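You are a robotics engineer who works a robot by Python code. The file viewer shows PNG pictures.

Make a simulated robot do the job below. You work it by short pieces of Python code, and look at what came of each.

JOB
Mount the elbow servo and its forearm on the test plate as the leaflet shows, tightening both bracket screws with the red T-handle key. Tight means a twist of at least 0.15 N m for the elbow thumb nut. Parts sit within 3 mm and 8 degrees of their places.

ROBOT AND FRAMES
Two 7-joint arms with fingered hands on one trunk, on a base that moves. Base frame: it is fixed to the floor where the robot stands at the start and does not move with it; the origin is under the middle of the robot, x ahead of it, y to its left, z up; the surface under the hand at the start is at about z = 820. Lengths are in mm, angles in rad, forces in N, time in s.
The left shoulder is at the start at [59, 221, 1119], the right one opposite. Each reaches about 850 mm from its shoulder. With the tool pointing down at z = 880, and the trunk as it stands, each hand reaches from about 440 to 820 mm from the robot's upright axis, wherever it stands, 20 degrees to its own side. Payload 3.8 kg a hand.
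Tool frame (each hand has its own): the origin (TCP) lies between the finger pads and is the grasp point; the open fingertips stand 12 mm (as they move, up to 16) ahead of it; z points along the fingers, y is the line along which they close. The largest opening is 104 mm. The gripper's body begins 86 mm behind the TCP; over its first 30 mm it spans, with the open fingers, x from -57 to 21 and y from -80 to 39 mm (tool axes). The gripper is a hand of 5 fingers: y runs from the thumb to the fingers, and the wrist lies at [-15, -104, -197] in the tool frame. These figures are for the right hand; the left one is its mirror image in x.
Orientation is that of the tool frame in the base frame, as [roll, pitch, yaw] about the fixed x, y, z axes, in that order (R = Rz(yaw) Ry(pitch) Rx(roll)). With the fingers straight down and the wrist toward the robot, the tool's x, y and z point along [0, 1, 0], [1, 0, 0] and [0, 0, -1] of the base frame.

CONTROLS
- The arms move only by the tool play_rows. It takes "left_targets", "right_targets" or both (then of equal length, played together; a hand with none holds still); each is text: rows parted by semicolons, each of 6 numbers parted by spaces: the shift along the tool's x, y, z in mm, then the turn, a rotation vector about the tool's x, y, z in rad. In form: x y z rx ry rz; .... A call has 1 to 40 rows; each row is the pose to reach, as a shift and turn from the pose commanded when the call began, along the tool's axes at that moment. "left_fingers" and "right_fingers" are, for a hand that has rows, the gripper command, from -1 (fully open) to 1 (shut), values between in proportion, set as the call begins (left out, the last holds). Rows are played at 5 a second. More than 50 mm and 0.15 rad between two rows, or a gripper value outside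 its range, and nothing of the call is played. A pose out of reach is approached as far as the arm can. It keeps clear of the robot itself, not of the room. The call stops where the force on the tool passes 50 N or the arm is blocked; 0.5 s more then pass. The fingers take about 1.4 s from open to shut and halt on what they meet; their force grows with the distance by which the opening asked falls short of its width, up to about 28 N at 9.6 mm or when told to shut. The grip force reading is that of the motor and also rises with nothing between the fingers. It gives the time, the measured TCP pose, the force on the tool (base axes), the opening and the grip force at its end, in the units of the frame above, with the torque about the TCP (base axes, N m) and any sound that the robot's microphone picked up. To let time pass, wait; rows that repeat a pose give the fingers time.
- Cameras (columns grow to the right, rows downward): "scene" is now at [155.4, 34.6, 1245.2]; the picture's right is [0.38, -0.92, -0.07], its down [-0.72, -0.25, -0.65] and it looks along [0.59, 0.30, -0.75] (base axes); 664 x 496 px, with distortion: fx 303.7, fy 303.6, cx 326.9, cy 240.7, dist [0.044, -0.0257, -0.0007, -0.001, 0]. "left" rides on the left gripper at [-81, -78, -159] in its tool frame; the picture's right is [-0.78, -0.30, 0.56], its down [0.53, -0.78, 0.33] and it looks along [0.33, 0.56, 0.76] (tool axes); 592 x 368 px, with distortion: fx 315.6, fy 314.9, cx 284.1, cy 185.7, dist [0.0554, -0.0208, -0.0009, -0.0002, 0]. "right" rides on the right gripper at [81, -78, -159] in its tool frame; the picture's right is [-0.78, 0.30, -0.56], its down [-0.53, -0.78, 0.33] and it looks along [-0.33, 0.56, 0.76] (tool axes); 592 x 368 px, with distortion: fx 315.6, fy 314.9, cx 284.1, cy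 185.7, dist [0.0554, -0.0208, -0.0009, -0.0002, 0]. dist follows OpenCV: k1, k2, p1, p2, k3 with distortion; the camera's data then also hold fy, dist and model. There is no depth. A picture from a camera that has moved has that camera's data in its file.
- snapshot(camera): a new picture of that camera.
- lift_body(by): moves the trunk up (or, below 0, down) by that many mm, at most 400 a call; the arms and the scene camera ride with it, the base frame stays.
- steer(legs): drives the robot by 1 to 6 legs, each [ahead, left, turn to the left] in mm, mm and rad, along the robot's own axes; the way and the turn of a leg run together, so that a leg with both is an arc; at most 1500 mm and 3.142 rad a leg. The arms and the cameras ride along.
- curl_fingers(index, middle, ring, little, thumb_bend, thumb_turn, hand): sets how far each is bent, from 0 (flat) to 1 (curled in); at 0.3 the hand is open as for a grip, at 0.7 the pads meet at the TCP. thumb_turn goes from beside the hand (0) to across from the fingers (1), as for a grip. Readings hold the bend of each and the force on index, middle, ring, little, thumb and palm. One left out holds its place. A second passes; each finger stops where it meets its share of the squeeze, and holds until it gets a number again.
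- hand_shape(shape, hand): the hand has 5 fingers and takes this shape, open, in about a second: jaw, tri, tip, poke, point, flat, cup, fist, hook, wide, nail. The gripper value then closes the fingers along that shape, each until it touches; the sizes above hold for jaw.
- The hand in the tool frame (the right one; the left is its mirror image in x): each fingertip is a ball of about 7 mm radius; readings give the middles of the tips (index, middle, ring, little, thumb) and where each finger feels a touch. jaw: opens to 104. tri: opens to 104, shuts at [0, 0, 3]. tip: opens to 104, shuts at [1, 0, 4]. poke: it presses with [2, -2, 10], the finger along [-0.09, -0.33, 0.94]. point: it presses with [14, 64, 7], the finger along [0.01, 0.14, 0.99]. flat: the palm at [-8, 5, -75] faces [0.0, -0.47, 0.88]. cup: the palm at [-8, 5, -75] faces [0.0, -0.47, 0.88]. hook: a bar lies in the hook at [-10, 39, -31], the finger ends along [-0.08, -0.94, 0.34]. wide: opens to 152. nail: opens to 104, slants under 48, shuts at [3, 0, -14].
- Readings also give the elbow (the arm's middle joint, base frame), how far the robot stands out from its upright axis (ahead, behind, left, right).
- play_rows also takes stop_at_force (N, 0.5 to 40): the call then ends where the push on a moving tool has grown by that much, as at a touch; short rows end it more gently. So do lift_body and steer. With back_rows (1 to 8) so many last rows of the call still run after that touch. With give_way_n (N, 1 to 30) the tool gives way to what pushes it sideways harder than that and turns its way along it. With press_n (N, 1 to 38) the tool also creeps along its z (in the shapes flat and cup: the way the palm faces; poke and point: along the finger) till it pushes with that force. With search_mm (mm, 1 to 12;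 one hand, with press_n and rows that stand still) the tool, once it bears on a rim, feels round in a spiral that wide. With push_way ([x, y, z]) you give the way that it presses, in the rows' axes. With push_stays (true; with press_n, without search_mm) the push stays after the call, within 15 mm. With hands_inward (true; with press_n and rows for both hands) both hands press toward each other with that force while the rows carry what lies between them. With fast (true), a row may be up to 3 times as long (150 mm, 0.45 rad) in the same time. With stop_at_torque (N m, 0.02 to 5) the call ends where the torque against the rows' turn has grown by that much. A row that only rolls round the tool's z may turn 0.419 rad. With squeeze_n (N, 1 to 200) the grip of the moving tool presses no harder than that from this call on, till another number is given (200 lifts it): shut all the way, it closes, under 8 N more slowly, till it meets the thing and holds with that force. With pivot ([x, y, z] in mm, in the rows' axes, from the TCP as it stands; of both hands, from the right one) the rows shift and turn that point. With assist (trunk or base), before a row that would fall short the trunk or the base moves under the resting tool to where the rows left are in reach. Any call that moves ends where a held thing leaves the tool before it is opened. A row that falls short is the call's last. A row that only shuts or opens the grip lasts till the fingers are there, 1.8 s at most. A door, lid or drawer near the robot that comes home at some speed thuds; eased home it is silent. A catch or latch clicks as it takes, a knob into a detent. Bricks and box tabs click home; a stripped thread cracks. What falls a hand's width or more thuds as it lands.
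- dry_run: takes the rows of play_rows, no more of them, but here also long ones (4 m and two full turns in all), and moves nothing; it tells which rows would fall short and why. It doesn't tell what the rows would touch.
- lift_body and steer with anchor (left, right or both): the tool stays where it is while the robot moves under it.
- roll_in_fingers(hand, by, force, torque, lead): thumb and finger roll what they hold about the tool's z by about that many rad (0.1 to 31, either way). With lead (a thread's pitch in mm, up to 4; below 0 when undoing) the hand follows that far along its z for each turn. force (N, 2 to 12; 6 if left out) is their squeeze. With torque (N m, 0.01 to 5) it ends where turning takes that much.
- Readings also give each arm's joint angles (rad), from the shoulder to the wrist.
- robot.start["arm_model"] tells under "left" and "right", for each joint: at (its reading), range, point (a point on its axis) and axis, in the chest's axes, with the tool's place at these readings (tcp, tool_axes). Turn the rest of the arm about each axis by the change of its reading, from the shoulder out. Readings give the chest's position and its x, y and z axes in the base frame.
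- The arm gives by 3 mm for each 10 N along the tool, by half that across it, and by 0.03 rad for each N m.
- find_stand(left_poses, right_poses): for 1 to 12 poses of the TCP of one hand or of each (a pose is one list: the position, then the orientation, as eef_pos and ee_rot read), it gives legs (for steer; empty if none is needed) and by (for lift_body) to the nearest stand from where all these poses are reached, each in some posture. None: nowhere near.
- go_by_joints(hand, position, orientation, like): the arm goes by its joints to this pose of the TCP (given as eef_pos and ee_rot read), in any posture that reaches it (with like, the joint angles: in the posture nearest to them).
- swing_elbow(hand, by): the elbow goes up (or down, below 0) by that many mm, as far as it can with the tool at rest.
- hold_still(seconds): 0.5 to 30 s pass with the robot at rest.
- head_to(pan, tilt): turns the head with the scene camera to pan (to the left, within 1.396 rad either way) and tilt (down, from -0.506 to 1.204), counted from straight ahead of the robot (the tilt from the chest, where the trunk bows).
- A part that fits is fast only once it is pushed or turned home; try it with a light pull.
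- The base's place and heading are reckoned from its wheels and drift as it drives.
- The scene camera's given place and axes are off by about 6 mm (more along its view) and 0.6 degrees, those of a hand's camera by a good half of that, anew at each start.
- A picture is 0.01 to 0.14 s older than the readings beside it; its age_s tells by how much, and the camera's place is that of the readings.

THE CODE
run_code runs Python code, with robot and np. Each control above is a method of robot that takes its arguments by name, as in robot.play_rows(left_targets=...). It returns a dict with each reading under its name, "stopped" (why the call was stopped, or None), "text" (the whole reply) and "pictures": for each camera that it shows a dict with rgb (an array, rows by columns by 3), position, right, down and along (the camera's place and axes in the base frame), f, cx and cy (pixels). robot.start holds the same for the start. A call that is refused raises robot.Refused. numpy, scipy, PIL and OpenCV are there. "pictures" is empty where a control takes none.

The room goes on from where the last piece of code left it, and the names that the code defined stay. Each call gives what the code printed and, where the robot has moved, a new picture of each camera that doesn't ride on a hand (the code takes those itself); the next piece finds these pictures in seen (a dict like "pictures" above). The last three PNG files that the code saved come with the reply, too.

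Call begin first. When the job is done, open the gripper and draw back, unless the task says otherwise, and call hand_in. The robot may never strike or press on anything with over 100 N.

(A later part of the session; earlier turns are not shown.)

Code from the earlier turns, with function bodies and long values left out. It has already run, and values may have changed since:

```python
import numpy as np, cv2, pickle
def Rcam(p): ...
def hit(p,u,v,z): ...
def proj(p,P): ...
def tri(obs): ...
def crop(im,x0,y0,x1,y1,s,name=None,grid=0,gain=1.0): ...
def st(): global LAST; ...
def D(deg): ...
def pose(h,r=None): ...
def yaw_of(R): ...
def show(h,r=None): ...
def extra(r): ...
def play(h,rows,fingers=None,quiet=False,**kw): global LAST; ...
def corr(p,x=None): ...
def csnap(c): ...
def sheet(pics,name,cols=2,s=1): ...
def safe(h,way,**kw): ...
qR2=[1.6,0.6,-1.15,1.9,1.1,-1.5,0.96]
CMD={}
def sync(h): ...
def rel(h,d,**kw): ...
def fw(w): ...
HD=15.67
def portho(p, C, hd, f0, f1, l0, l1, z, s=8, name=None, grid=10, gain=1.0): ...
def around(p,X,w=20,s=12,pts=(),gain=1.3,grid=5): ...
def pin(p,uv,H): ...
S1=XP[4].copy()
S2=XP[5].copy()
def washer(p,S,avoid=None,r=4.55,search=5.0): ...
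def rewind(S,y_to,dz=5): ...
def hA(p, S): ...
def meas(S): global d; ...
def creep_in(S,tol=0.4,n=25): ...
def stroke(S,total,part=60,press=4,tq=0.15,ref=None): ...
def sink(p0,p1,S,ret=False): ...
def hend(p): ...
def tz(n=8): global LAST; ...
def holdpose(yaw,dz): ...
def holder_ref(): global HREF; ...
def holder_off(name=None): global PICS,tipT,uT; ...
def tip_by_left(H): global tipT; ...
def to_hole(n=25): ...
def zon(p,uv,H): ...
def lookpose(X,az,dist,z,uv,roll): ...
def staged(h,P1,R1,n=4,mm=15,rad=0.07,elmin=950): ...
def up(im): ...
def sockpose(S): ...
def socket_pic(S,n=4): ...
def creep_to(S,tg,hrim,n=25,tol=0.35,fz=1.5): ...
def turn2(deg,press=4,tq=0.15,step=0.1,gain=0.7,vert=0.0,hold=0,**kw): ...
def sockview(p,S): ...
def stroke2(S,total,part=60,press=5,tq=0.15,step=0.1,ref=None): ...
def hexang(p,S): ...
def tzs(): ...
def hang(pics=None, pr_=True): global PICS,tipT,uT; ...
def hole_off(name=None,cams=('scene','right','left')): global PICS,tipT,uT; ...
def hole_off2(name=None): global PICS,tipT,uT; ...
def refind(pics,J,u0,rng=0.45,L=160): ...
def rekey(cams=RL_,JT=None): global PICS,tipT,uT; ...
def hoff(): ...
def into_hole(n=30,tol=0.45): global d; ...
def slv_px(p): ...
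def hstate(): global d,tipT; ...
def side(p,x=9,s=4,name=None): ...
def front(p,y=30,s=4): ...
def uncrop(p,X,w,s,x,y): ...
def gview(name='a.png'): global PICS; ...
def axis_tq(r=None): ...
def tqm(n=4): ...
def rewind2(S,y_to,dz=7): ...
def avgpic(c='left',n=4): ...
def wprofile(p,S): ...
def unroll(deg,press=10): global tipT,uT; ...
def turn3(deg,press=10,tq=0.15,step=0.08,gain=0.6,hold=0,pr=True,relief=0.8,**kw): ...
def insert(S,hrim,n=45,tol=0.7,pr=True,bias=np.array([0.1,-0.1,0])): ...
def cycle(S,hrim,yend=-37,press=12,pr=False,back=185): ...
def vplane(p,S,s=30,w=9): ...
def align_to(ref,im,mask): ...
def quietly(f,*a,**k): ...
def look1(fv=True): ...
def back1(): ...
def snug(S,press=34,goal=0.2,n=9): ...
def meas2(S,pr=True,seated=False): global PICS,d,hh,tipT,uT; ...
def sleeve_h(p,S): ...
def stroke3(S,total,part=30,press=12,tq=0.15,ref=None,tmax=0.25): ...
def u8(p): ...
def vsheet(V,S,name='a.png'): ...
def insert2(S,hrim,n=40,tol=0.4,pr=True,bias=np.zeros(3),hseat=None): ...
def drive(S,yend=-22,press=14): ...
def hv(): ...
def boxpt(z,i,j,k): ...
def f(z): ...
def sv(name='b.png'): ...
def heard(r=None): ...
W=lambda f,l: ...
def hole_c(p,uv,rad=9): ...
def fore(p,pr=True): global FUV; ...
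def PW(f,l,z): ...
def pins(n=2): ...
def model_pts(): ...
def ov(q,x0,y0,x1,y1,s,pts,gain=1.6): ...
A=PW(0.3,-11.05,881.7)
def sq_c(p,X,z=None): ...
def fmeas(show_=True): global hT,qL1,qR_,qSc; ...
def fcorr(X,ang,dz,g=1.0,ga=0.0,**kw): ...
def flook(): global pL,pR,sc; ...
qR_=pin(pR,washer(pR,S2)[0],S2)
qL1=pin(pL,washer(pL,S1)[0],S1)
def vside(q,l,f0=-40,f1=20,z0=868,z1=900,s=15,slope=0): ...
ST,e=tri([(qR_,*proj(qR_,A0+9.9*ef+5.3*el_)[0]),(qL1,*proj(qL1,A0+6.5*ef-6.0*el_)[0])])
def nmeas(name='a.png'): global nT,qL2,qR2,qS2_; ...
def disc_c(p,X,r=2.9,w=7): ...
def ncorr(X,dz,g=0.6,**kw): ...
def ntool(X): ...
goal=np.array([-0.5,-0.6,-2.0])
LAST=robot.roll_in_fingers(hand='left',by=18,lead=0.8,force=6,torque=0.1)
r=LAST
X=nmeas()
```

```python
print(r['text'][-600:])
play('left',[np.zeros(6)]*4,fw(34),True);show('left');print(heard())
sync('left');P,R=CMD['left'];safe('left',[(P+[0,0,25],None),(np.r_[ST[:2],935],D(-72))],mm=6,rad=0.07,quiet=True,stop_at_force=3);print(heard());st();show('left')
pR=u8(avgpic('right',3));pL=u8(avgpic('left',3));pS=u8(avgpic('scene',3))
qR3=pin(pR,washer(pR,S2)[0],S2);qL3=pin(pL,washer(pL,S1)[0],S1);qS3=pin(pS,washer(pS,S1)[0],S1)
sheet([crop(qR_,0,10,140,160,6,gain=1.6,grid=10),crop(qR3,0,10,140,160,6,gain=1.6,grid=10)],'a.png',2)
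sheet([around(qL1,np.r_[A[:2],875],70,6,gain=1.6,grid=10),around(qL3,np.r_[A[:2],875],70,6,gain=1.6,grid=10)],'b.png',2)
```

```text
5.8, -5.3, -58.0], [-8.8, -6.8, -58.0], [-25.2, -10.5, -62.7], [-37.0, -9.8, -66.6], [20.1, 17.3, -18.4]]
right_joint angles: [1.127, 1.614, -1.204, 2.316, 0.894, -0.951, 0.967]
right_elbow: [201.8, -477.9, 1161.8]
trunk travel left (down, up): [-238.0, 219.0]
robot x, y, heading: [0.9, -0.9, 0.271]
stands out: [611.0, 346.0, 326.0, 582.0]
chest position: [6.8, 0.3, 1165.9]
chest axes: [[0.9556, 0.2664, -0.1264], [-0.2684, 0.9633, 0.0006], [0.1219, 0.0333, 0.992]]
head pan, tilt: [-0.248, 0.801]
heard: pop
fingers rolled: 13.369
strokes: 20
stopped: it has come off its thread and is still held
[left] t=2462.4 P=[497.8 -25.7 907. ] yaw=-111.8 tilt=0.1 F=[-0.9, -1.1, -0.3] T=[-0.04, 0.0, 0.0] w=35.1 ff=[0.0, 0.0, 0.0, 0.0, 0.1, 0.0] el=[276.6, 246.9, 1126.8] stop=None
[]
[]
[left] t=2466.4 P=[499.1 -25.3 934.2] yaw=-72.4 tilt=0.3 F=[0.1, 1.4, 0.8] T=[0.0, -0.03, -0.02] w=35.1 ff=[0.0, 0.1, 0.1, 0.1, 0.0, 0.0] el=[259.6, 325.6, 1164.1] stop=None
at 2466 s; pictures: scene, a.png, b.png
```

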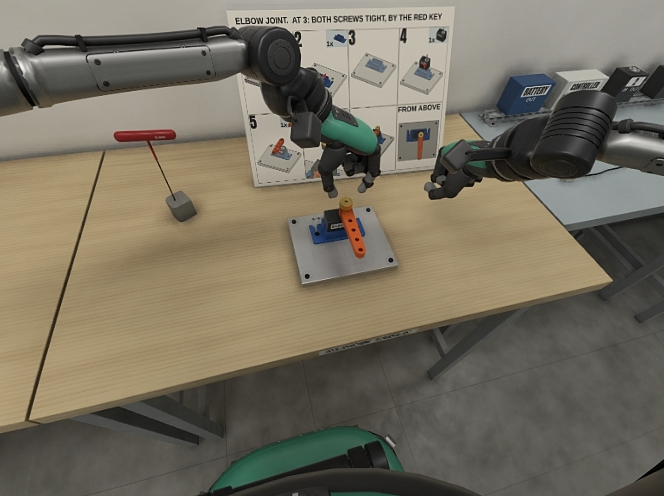

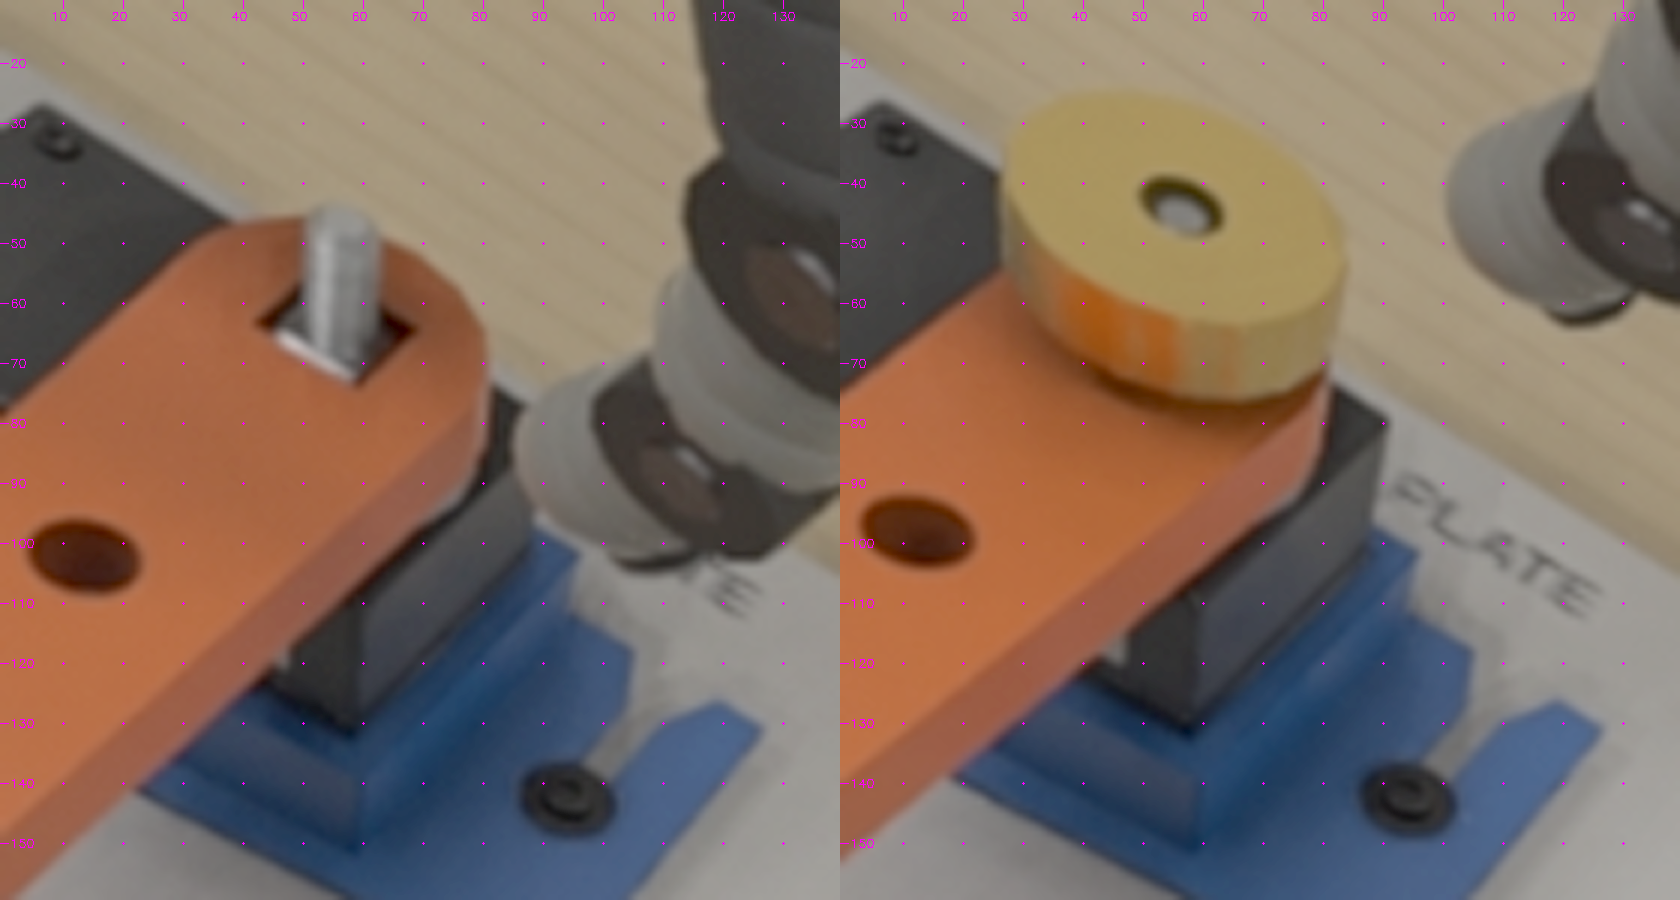

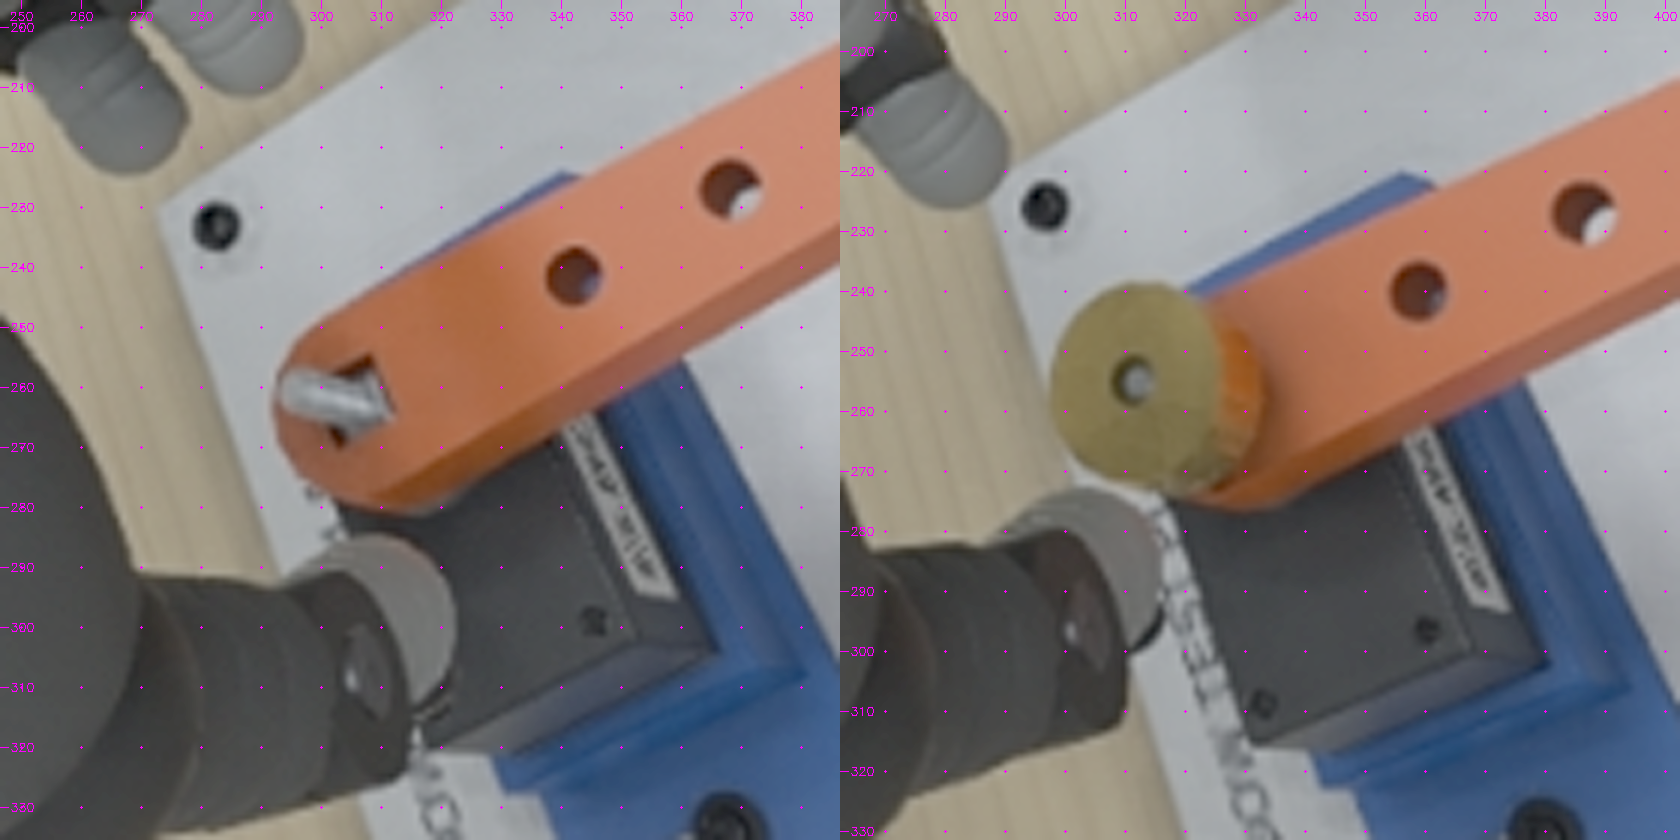

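```python
for it in range(3):
    X=np.r_[ST[:2],908] if it==0 else X
    a=disc_c(qR3,X);b=disc_c(qL3,X);X,e=tri([(qR3,*a[0]),(qL3,*b[0])])
print('nut',X,e)
play('left',[np.zeros(6)]*4,fw(3),True);show('left');print(LAST['left_fingertips'])
sync('left');r=rel('left',[0,0,-24],mm=1.2,g=0,quiet=True,stop_at_force=3);show('left');print(heard(r))
r=rel('left',[0,0,-5],mm=0.6,g=0,quiet=True,stop_at_force=7);show('left');print(heard(r));st();print(LAST['left_mean force'],heard())
```

```text
nut [497.265 -24.833 908.261] [0.02, 0.02]
[left] t=2468.8 P=[499.1 -25.3 934.2] yaw=-72.4 tilt=0.3 F=[0.6, 0.3, -0.7] T=[-0.02, 0.01, 0.01] w=3.9 ff=[0.0, 0.0, 0.1, 0.0, 0.0, 0.0] el=[259.6, 325.6, 1164.1] stop=None
[[-0.8, 8.5, 4.1], [9.4, -4.0, -47.4], [25.2, -6.4, -54.8], [35.4, -8.0, -61.2], [0.9, -9.4, 3.0]]
[left] t=2472.3 P=[498.2 -25.1 921.5] yaw=-72.4 tilt=0.3 F=[-0.4, 0.3, 1.1] T=[-0.01, 0.02, -0.02] w=4.8 ff=[0.9, 0.0, 0.1, 0.0, 0.3, 0.1] el=[260.5, 322.8, 1158.8] stop=stopped in row 15 (left hand): the force on the tool changed by as much as was asked; the commanded pose now lies on the row's line, as far along as the tool got
['heard: snap']
[left] t=2474.6 P=[498.  -25.2 921.4] yaw=-72.4 tilt=0.5 F=[-0.6, 0.5, -0.2] T=[0.04, 0.01, 0.01] w=2.8 ff=[0.0, 0.0, 0.1, 0.0, 1.0, 0.0] el=[260.1, 322.5, 1155.3] stop=stopped in row 9 (left hand): the force on the tool changed by as much as was asked; the commanded pose now lies on the row's line, as far along as the tool got
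[]
[-0.79, -0.26, 0.46] []
at 2475 s; pictures: scene
```

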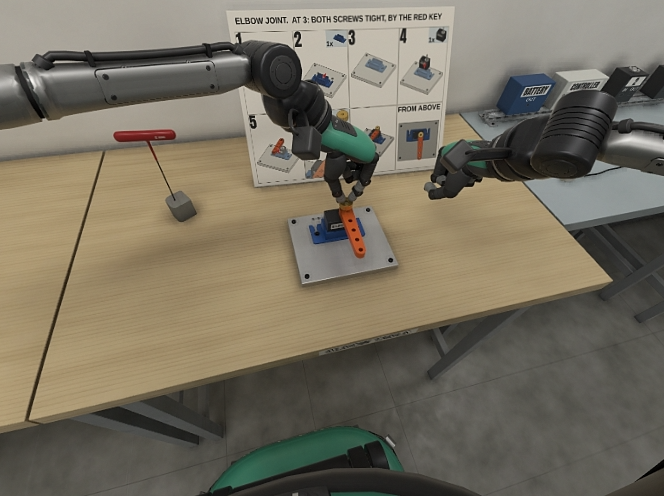

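```python
sync('left');rel('left',[0,0,8],mm=2,g=0,quiet=True);play('left',[np.zeros(6)]*3,fw(34),True)
P,R=CMD['left'];safe('left',[(np.r_[498.2,-25.0,P[2]],D(-55))],mm=4,rad=0.06,quiet=True)
safe('left',[(np.r_[498.2,-25.0,907.5],D(-55))],mm=2.5,quiet=True,stop_at_force=2.5);show('left')
nT=np.array([0,0,-1.]);X=nmeas()
def tz(n=5):
    o=[];F=[]
    for i in range(n): st();o.append(LAST['left_wrist_torque'][2]);F.append(LAST['left_mean force'])
    return round(float(np.mean(o)),3),np.mean(F,0).round(1)
print('zero',tz(6));print(proj(qL2,X))
sheet([around(q,np.r_[A[:2],903],45,7,gain=1.6,grid=0) for q in (qR2,qL2,qS2_)],'b.png',3)
```

```text
[left] t=2481.3 P=[499.4 -24.7 907.7] yaw=-54.7 tilt=0.3 F=[-0.1, 0.2, 0.3] T=[0.01, 0.0, 0.0] w=35.3 ff=[0.0, 0.1, 0.0, 0.1, 0.1, 0.0] el=[261.5, 327.8, 1181.4] stop=None
t=2481.8 off f=-0.06 l=0.13 top=908.2 e=[0.06, 0.06] dia 5.58 5.61 nT=[-1.9 -0.6 -0.5] F=[0.51, 0.09, -0.21] ff=(0.1, 0.0)
zero (-0.007, array([0. , 0.1, 0. ]))
[[289.513 246.549]]
at 2485 s; pictures: scene, a.png, b.png
```

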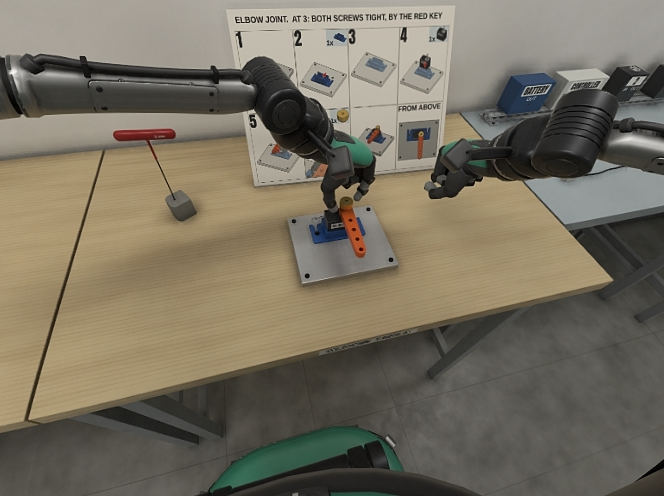

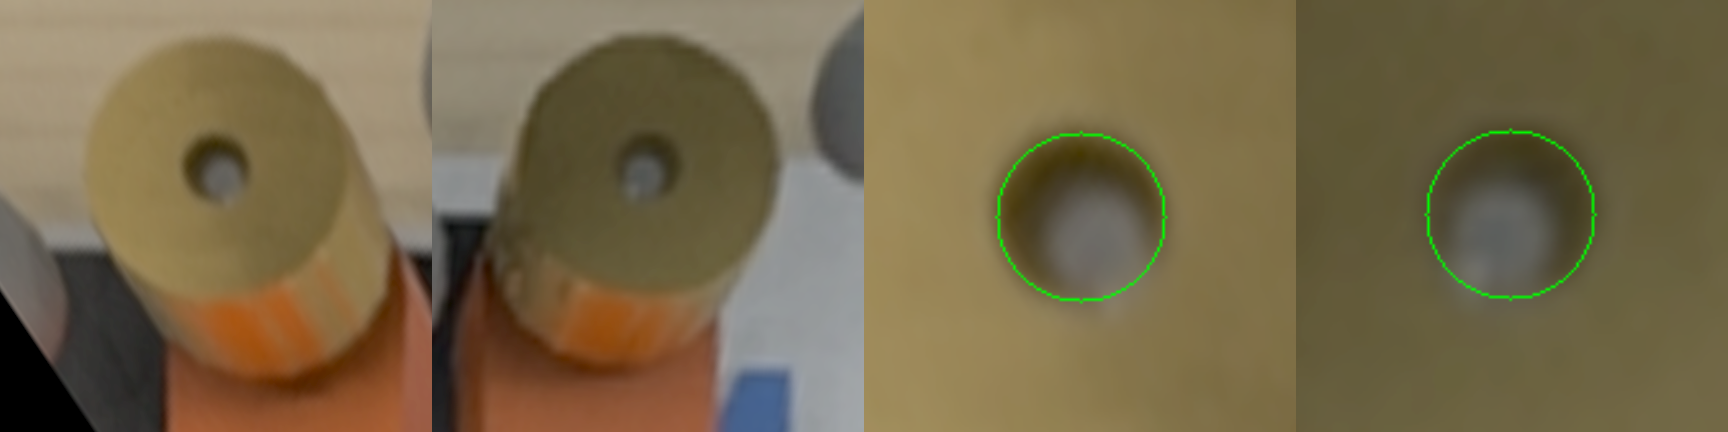

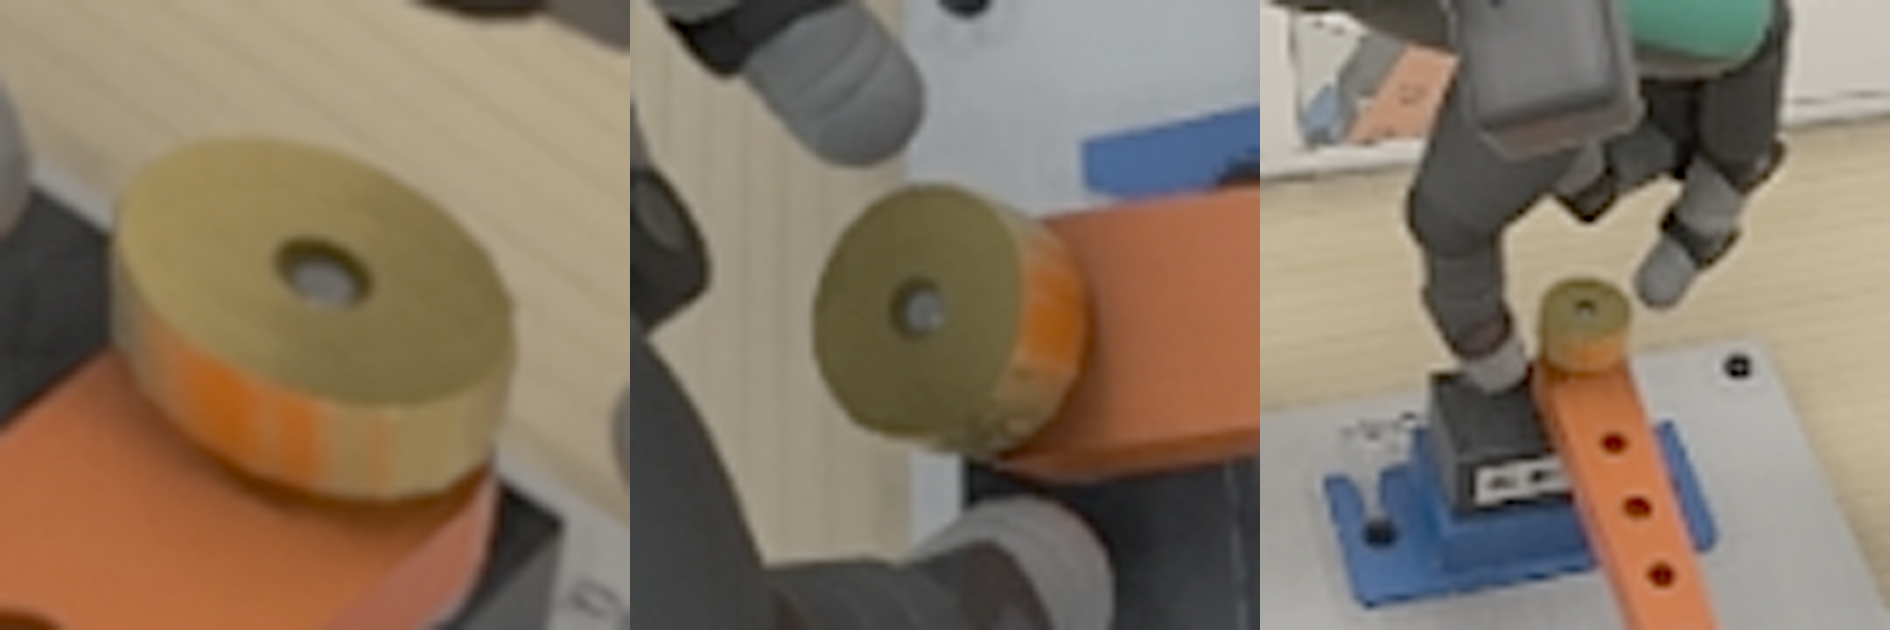

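```python
rel('left',pose('left')[1]@np.array([-1.0,0,0.3]),mm=1,g=0,quiet=True)
play('left',[np.zeros(6)]*4,1.0,True,squeeze_n=8);show('left');print(heard())
play('left',[np.zeros(6)]*4,1.0,True,squeeze_n=20);show('left');print(heard(),LAST['left_touch'],tz(3))
def nturn(deg,press=4):
    F=np.array(LAST['left_mean force'],float);F[2]=0;sync('left');P,R=CMD['left'];sh=R.T@(F*0.2 if np.linalg.norm(F)>1 else F*0)
    rows=[np.r_[sh*min(1,i/2),0,0,np.radians(deg)*min(1,i/3)] for i in range(1,6)]
    r=play('left',rows,None,True,press_n=press);sync('left');h=heard(r);t=tz(4)
    print(round(yaw_of(pose('left')[1]),1),'Tz',t,h,heard(),r['stopped'],LAST['left_finger forces'][0],LAST['left_finger forces'][4],LAST['left_touch'][0],LAST['left_touch'][4]);return t[0],h
nturn(0)
for i in range(3):
    t,h=nturn(4)
    if t>0.2 or h: break
```

```text
[left] t=2487.8 P=[498.7 -25.5 905.8] yaw=-54.6 tilt=0.3 F=[-1.2, 0.0, 0.3] T=[0.0, -0.03, 0.0] w=19.8 ff=[6.3, 0.0, 0.0, 0.1, 6.6, 0.0] el=[261.5, 327.8, 1181.4] stop=None
[]
[left] t=2488.7 P=[498.7 -25.5 905.7] yaw=-54.7 tilt=0.3 F=[-1.0, 0.7, -0.2] T=[0.0, 0.0, -0.02] w=18.1 ff=[17.3, 0.1, 0.0, 0.1, 18.0, 0.1] el=[261.5, 327.8, 1181.4] stop=None
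[] [[-0.4, 11.0, 3.0], None, None, None, [0.2, -12.2, 3.7]] (-0.01, array([-0.5,  0.6,  0.1]))
-55.0 Tz (0.02, array([0.3, 1.3, 3.9])) [] [] None 18.5 19.7 [-2.3, 11.0, 3.8] [-0.8, -11.3, 2.5]
-58.5 Tz (-0.03, array([1. , 1. , 4.1])) [] [] None 18.5 19.0 [-3.0, 10.9, 3.6] [-2.3, -11.4, 3.5]
-62.6 Tz (0.017, array([1.2, 0.9, 3.8])) [] [] None 18.8 18.8 [-2.7, 11.2, 3.8] [-4.4, -11.8, 2.9]
-66.7 Tz (0.087, array([1.1, 0.9, 3.8])) [] [] None 19.4 19.8 [-3.0, 10.9, 4.5] [-3.0, -10.5, 3.3]
at 2503 s; pictures: scene
```

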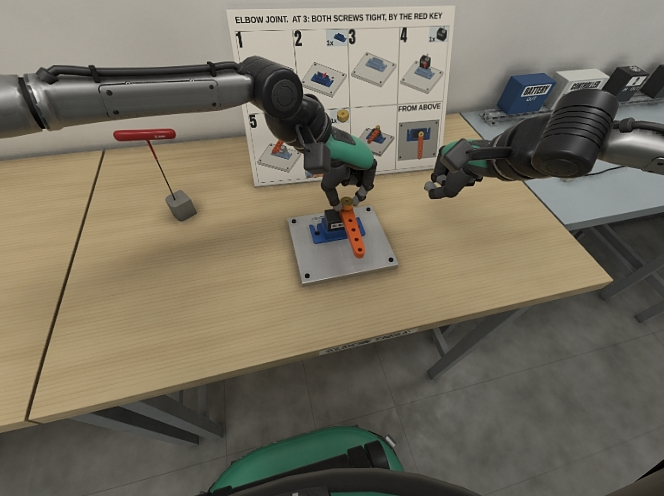

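```python
def nturn(deg,press=4,shx=None):
    tx=np.mean([LAST['left_touch'][0][0],LAST['left_touch'][4][0]]);sh=np.array([np.clip(tx*0.4,-1.2,1.2) if shx is None else shx,0,0]);sync('left')
    rows=[np.r_[sh*min(1,i/2),0,0,np.radians(deg)*min(1,i/3)] for i in range(1,6)]
    r=play('left',rows,None,True,press_n=press);sync('left');h=heard(r);t=tz(4)
    print(round(yaw_of(pose('left')[1]),1),'Tz',t,h,heard(),r['stopped'],LAST['left_finger forces'][0],LAST['left_finger forces'][4],LAST['left_touch'][0],LAST['left_touch'][4],LAST['left_fingertips'][0],LAST['left_fingertips'][4]);return t[0],h
nturn(0);V=[]
for i in range(4):
    t,h=nturn(3);V.append(around(csnap('left'),np.r_[A[:2],903],40,6,gain=1.6,grid=0))
    if t>0.2 or h or abs(LAST['left_touch'][0][0])>5: break
sheet(V,'a.png',4)
```

```text
-66.7 Tz (0.133, array([1.1, 0.7, 4.8])) [] [] None 19.7 20.0 [-2.8, 11.2, 4.0] [-2.5, -11.0, 3.1] [-3.1, 14.5, 4.1] [-3.8, -16.0, 3.2]
-69.3 Tz (0.103, array([2. , 0.9, 4. ])) [] [] None 19.4 19.4 [-2.7, 10.6, 4.1] [-1.9, -10.9, 3.5] [-3.1, 14.5, 4.1] [-2.2, -15.7, 3.5]
-72.5 Tz (0.147, array([3. , 0.4, 4.1])) [] [] None 19.9 19.3 [-3.1, 11.0, 3.3] [-1.8, -11.0, 2.4] [-3.1, 14.5, 4.1] [-2.8, -16.0, 2.7]
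-75.4 Tz (0.152, array([2.7, 0. , 3.3])) [] [] None 19.9 19.2 [-2.5, 11.1, 4.2] [-1.7, -11.0, 2.8] [-2.3, 14.9, 3.5] [-2.8, -16.0, 2.7]
-78.5 Tz (0.138, array([2.9, 0.5, 4.3])) [] [] None 19.6 19.5 [-2.6, 11.1, 4.0] [-2.3, -11.1, 2.0] [-2.3, 14.9, 3.5] [-2.8, -16.0, 2.7]
at 2519 s; pictures: scene, a.png
```

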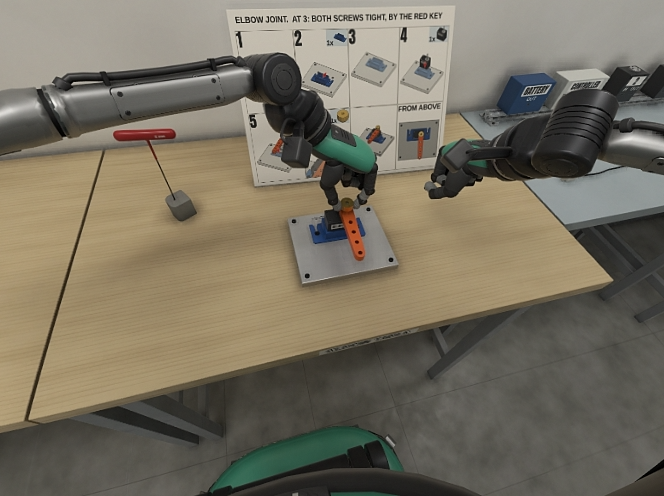

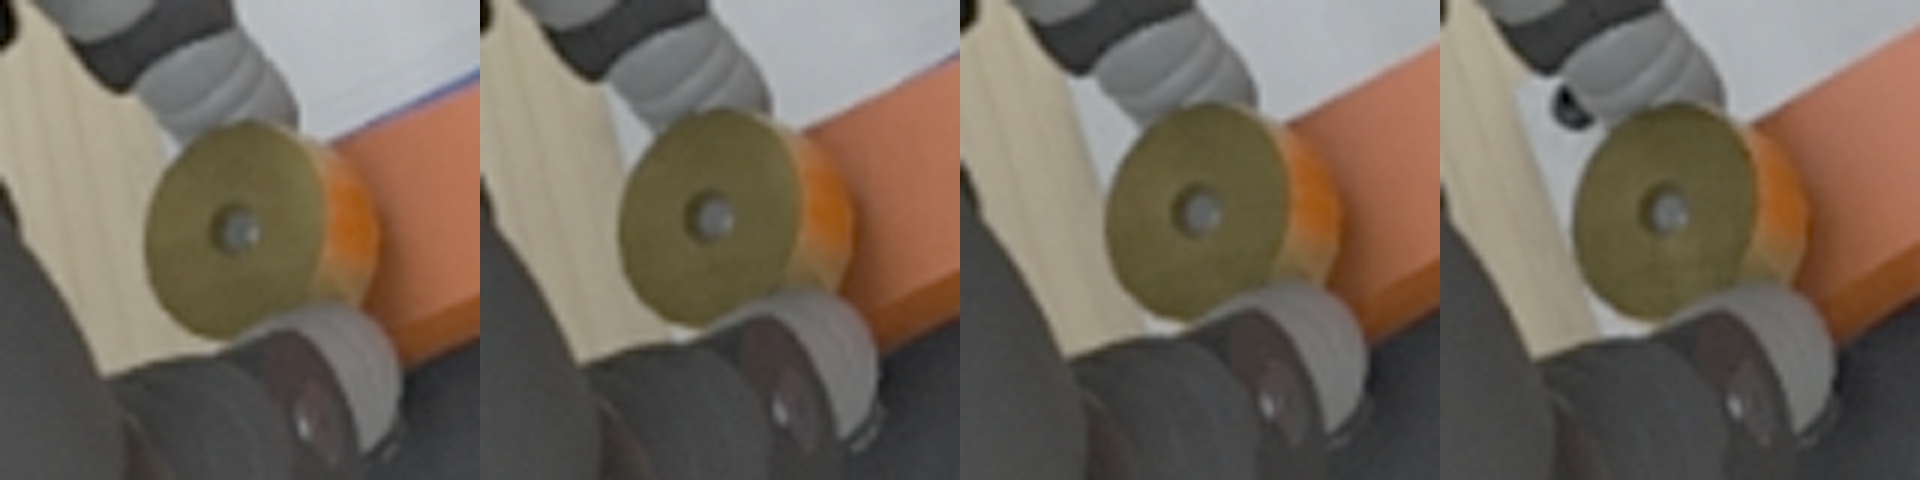

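```python
def rv(): 
    p=u8(avgpic('right',3));q=pin(p,washer(p,S2)[0],S2);return portho(q,np.r_[ST[:2],0],HD,-22,14,-18,18,908.2,s=13,gain=1.4,grid=0)
V=[rv()]
play('left',[np.zeros(6)]*3,1.0,True,squeeze_n=200);print(heard());nturn(0,shx=1.0);V.append(rv())
for i in range(6):
    fx=(pose('left')[1].T@np.array(LAST['left_mean force']))[0]
    t,h=nturn(4,shx=float(np.clip(fx*0.25,-0.8,0.8)) if abs(fx)>1.2 else 0);V.append(rv())
    if t>0.21 or h or abs(LAST['left_touch'][0][0])>6: break
sheet(V,'a.png',4)
```

```text
[]
-78.5 Tz (0.13, array([0.8, 0.7, 4. ])) [] [] None 26.9 27.6 [-1.1, 11.4, 2.4] [0.2, -12.4, 1.9] [0.2, 13.7, 3.4] [-1.7, -16.6, 2.1]
-82.6 Tz (0.15, array([1. , 0.5, 3.9])) [] [] None 27.1 27.5 [-1.6, 11.3, 2.6] [0.6, -12.1, 1.2] [0.2, 13.7, 3.4] [-1.7, -16.6, 2.1]
-86.7 Tz (0.173, array([1.7, 0.8, 4.2])) [] [] None 27.1 27.6 [-0.7, 11.3, 3.2] [-0.3, -11.7, 1.6] [0.2, 13.7, 3.4] [-1.7, -16.6, 2.1]
-90.5 Tz (0.13, array([1. , 0.7, 4. ])) [] [] None 25.6 26.3 [-0.4, 10.6, 2.6] [1.3, -12.1, 2.9] [-0.7, 13.3, 1.9] [0.5, -15.6, 2.9]
-94.7 Tz (0.083, array([1.6, 0.7, 3.3])) [] [] None 26.5 27.1 [-1.0, 11.8, 2.8] [-1.2, -12.2, 3.0] [0.6, 14.6, 2.4] [-1.2, -15.9, 2.5]
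-98.3 Tz (0.193, array([1.4, 0.7, 3. ])) [] [] None 27.4 28.2 [-0.8, 11.3, 3.2] [-0.5, -11.7, 1.8] [-0.6, 14.2, 3.5] [-1.2, -16.0, 2.1]
-102.7 Tz (0.195, array([-0.3,  0.7,  3.1])) [] [] None 27.4 28.3 [-1.2, 11.1, 2.4] [0.1, -12.1, 1.9] [-0.6, 14.2, 3.5] [-1.2, -16.0, 2.1]
at 2543 s; pictures: scene, a.png
```

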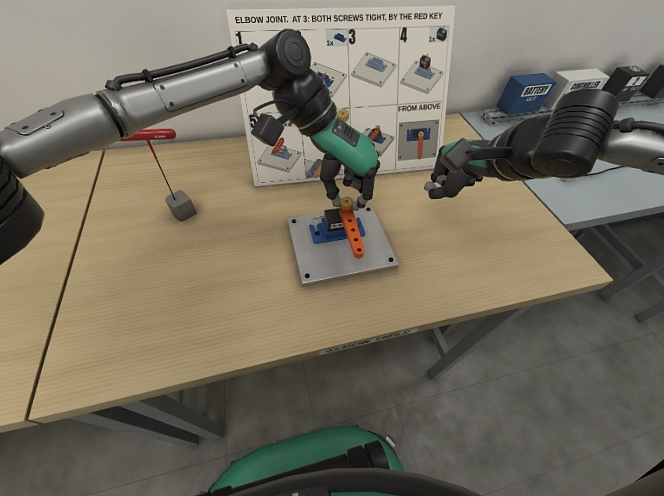

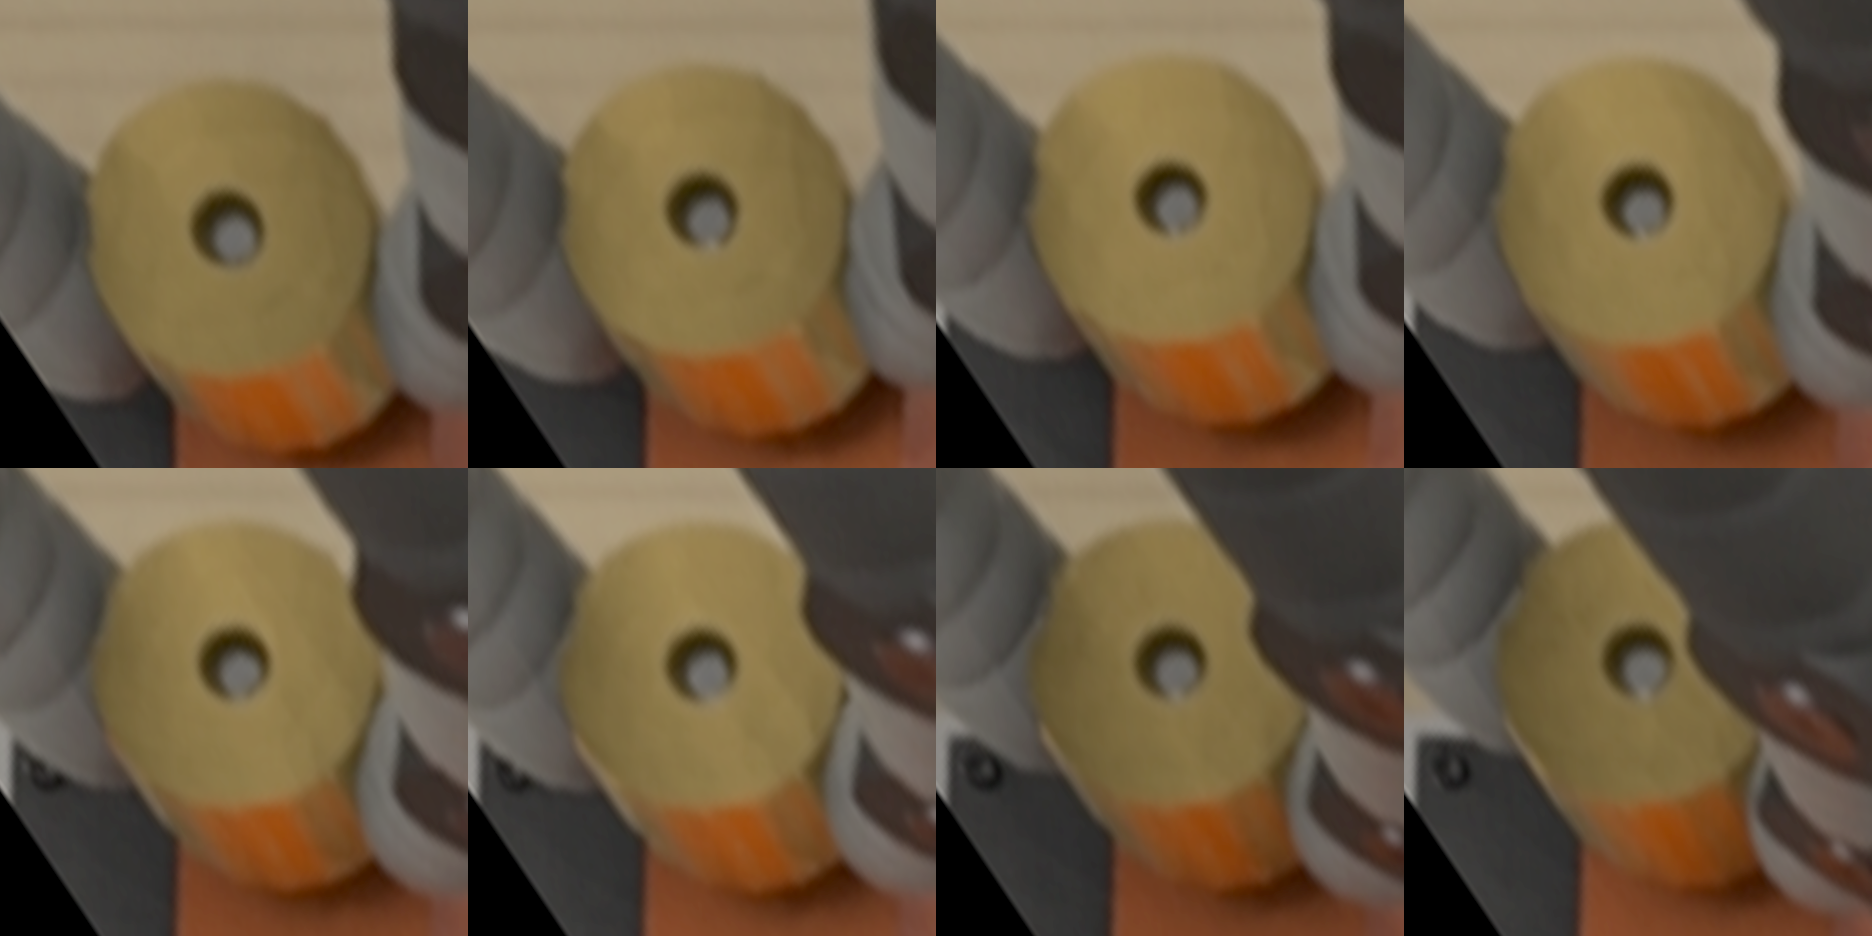

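```python
nturn(-4,press=2,shx=0)
play('left',[np.zeros(6)]*4,fw(34),True);print(heard());sync('left');P,R=CMD['left']
safe('left',[(np.r_[P[:2],908],D(-62))],mm=3,rad=0.06,quiet=True,stop_at_force=3);print(heard());show('left')
nT=np.array([0,0,-1.]);X=nmeas();print(proj(qL2,X))
uv=proj(qL2,X)[0];raw=corr(qL2['raw']);P,R=pose('left');print('nut in tool',R.T@(hit(raw,*uv,P[2]+1)-P))
```

```text
-98.9 Tz (0.13, array([-0.6,  0.8,  2.8])) [] [] None 26.7 27.2 [-1.6, 10.5, 2.7] [-0.5, -11.9, 2.7] [-0.6, 14.2, 3.5] [-0.1, -16.0, 1.5]
[]
[]
[left] t=2551.2 P=[496.3 -26.2 908.5] yaw=-61.9 tilt=0.1 F=[0.2, 0.9, -0.2] T=[-0.03, -0.01, -0.03] w=35.0 ff=[0.0, 0.1, 0.1, 0.0, 0.0, 0.0] el=[259.3, 328.7, 1155.3] stop=None
t=2551.7 off f=-0.73 l=0.11 top=908.0 e=[0.01, 0.01] dia 5.56 5.72 nT=[ 0.9 -0.7  0.6] F=[0.41, 0.25, 0.17] ff=(0.0, 0.1)
[[288.493 250.183]]
nut in tool [ 0.251  0.003 -1.   ]
at 2552 s; pictures: scene, a.png
```

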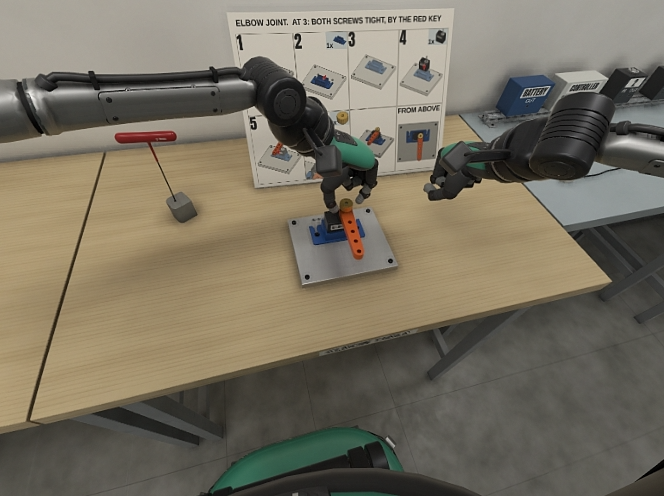

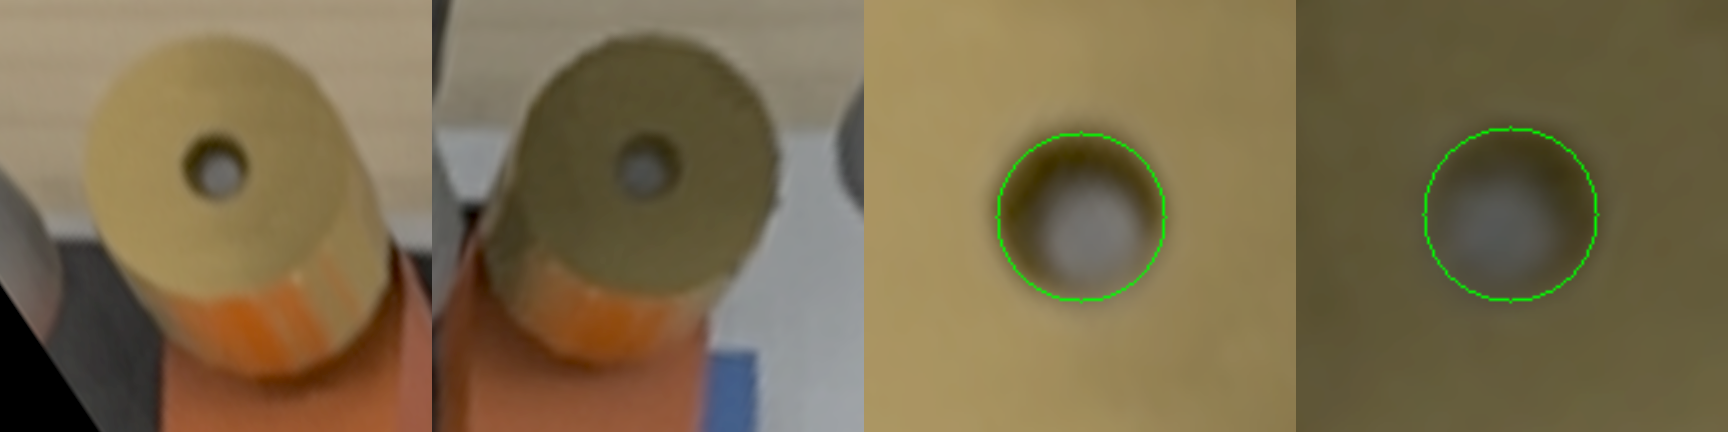

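```python
rel('left',pose('left')[1]@np.array([0.8,0,1.2]),mm=1,g=0,quiet=True)
play('left',[np.zeros(6)]*4,1.0,True,squeeze_n=8);print(heard())
play('left',[np.zeros(6)]*4,1.0,True,squeeze_n=200);show('left');print(heard(),LAST['left_touch'],tz(2))
nturn(0,shx=0);V=[rv()];log=[]
for i in range(9):
    fx=(pose('left')[1].T@np.array(LAST['left_mean force']))[0]
    t,h=nturn(4,shx=float(np.clip(fx*0.3,-0.8,0.8)) if abs(fx)>0.8 else 0);V.append(rv());log.append(t)
    if t>0.245 or h or abs(LAST['left_touch'][0][0])>6: break
sheet(V[-8:],'a.png',4)
```

```text
['heard: snap']
[left] t=2555.3 P=[497.  -25.3 908.8] yaw=-61.9 tilt=0.0 F=[-0.1, 0.2, 0.0] T=[-0.02, -0.04, 0.03] w=15.7 ff=[24.9, 0.0, 0.0, 0.0, 25.8, 0.0] el=[259.3, 328.7, 1155.3] stop=None
[] [[-1.3, 10.4, 4.4], None, None, None, [0.1, -11.4, 2.9]] (0.01, array([-0.1,  1.1,  0.2]))
-61.9 Tz (-0.005, array([1.1, 0.9, 4.1])) [] [] None 26.1 26.7 [-1.0, 10.6, 3.8] [-0.1, -12.0, 1.6] [-0.7, 13.8, 3.9] [0.6, -15.9, 2.1]
-65.7 Tz (0.02, array([-0.3,  1.7,  4.4])) [] [] None 25.5 27.1 [-0.5, 9.9, 2.1] [-1.6, -12.0, 3.2] [0.2, 13.4, 2.9] [-2.0, -14.9, 3.2]
-69.5 Tz (0.098, array([-0.2,  1.4,  3.7])) [] [] None 26.1 27.6 [-1.2, 11.4, 4.4] [-0.8, -12.0, 3.1] [0.0, 14.4, 4.1] [-2.0, -14.9, 3.2]
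-73.3 Tz (0.182, array([-0.3,  1.3,  4.2])) [] [] None 27.1 28.4 [-0.9, 11.4, 2.5] [-2.0, -11.4, 3.5] [0.0, 14.4, 4.1] [-1.0, -16.7, 1.4]
-77.4 Tz (0.193, array([-0.7,  1.4,  2.9])) ['heard: pop'] [] None 27.4 28.7 [-1.6, 10.8, 4.0] [0.6, -11.8, 1.8] [-1.4, 14.4, 4.1] [0.7, -15.5, 2.5]
at 2573 s; pictures: scene, a.png
```

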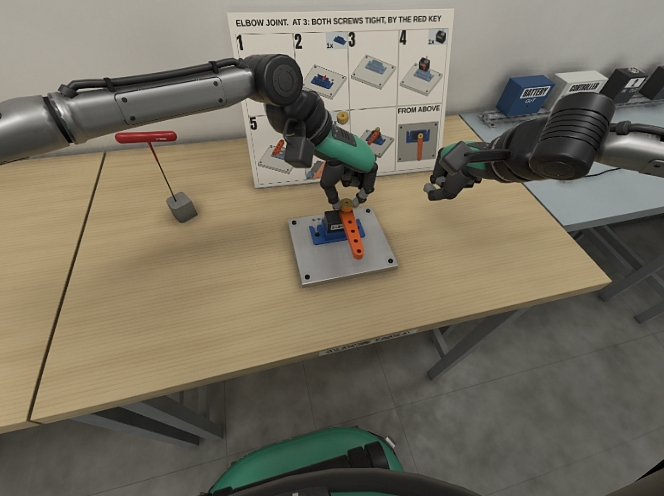

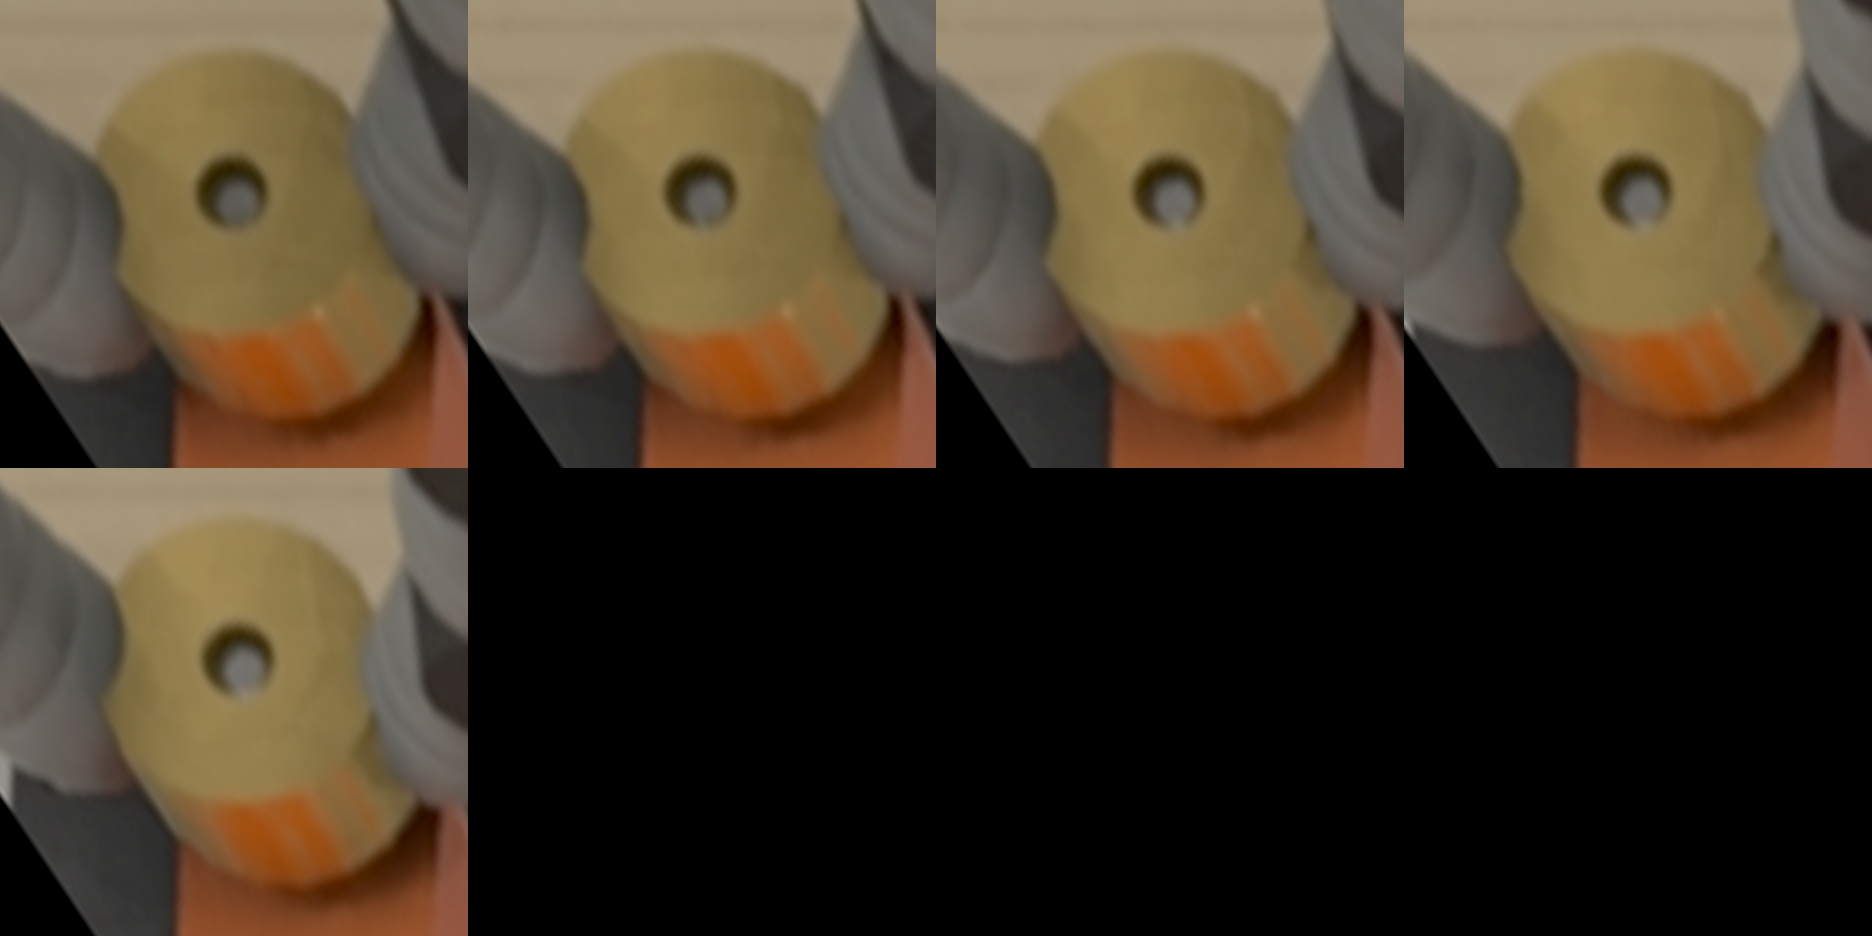

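```python
def tz(n=5):
    o=[];F=[]
    for i in range(n):
        st();o.append(LAST['left_wrist_torque'][2]);F.append(LAST['left_mean force'])
        if heard(): print('   (',heard(),')')
    return round(float(np.mean(o)),3),np.mean(F,0).round(1)
V=[]
for i in range(7):
    fx=(pose('left')[1].T@np.array(LAST['left_mean force']))[0]
    t,h=nturn(4,press=7,shx=float(np.clip(fx*0.3,-0.8,0.8)) if abs(fx)>0.8 else 0);V.append(rv());log.append(t)
    if t>0.245 or 'crack' in str(h) or abs(LAST['left_touch'][0][0])>6: break
sheet(V[-8:],'a.png',4)
```

```text
-81.5 Tz (0.22, array([-0.7,  1.2,  6.6])) [] [] None 28.0 29.0 [-1.0, 11.0, 3.6] [-0.1, -12.5, 2.5] [-1.4, 14.4, 4.1] [0.7, -15.5, 2.5]
-85.2 Tz (0.227, array([-0.1,  1.2,  6.8])) [] [] None 28.0 29.4 [-1.6, 11.3, 4.7] [0.2, -12.0, 1.5] [-1.4, 14.4, 4.1] [0.7, -15.5, 2.5]
-89.3 Tz (0.273, array([-0.4,  1.8,  7.2])) [] [] None 28.1 29.6 [-0.9, 10.9, 4.7] [0.3, -11.9, 2.3] [-1.4, 14.4, 4.1] [0.7, -15.5, 2.5]
at 2582 s; pictures: scene, a.png
```

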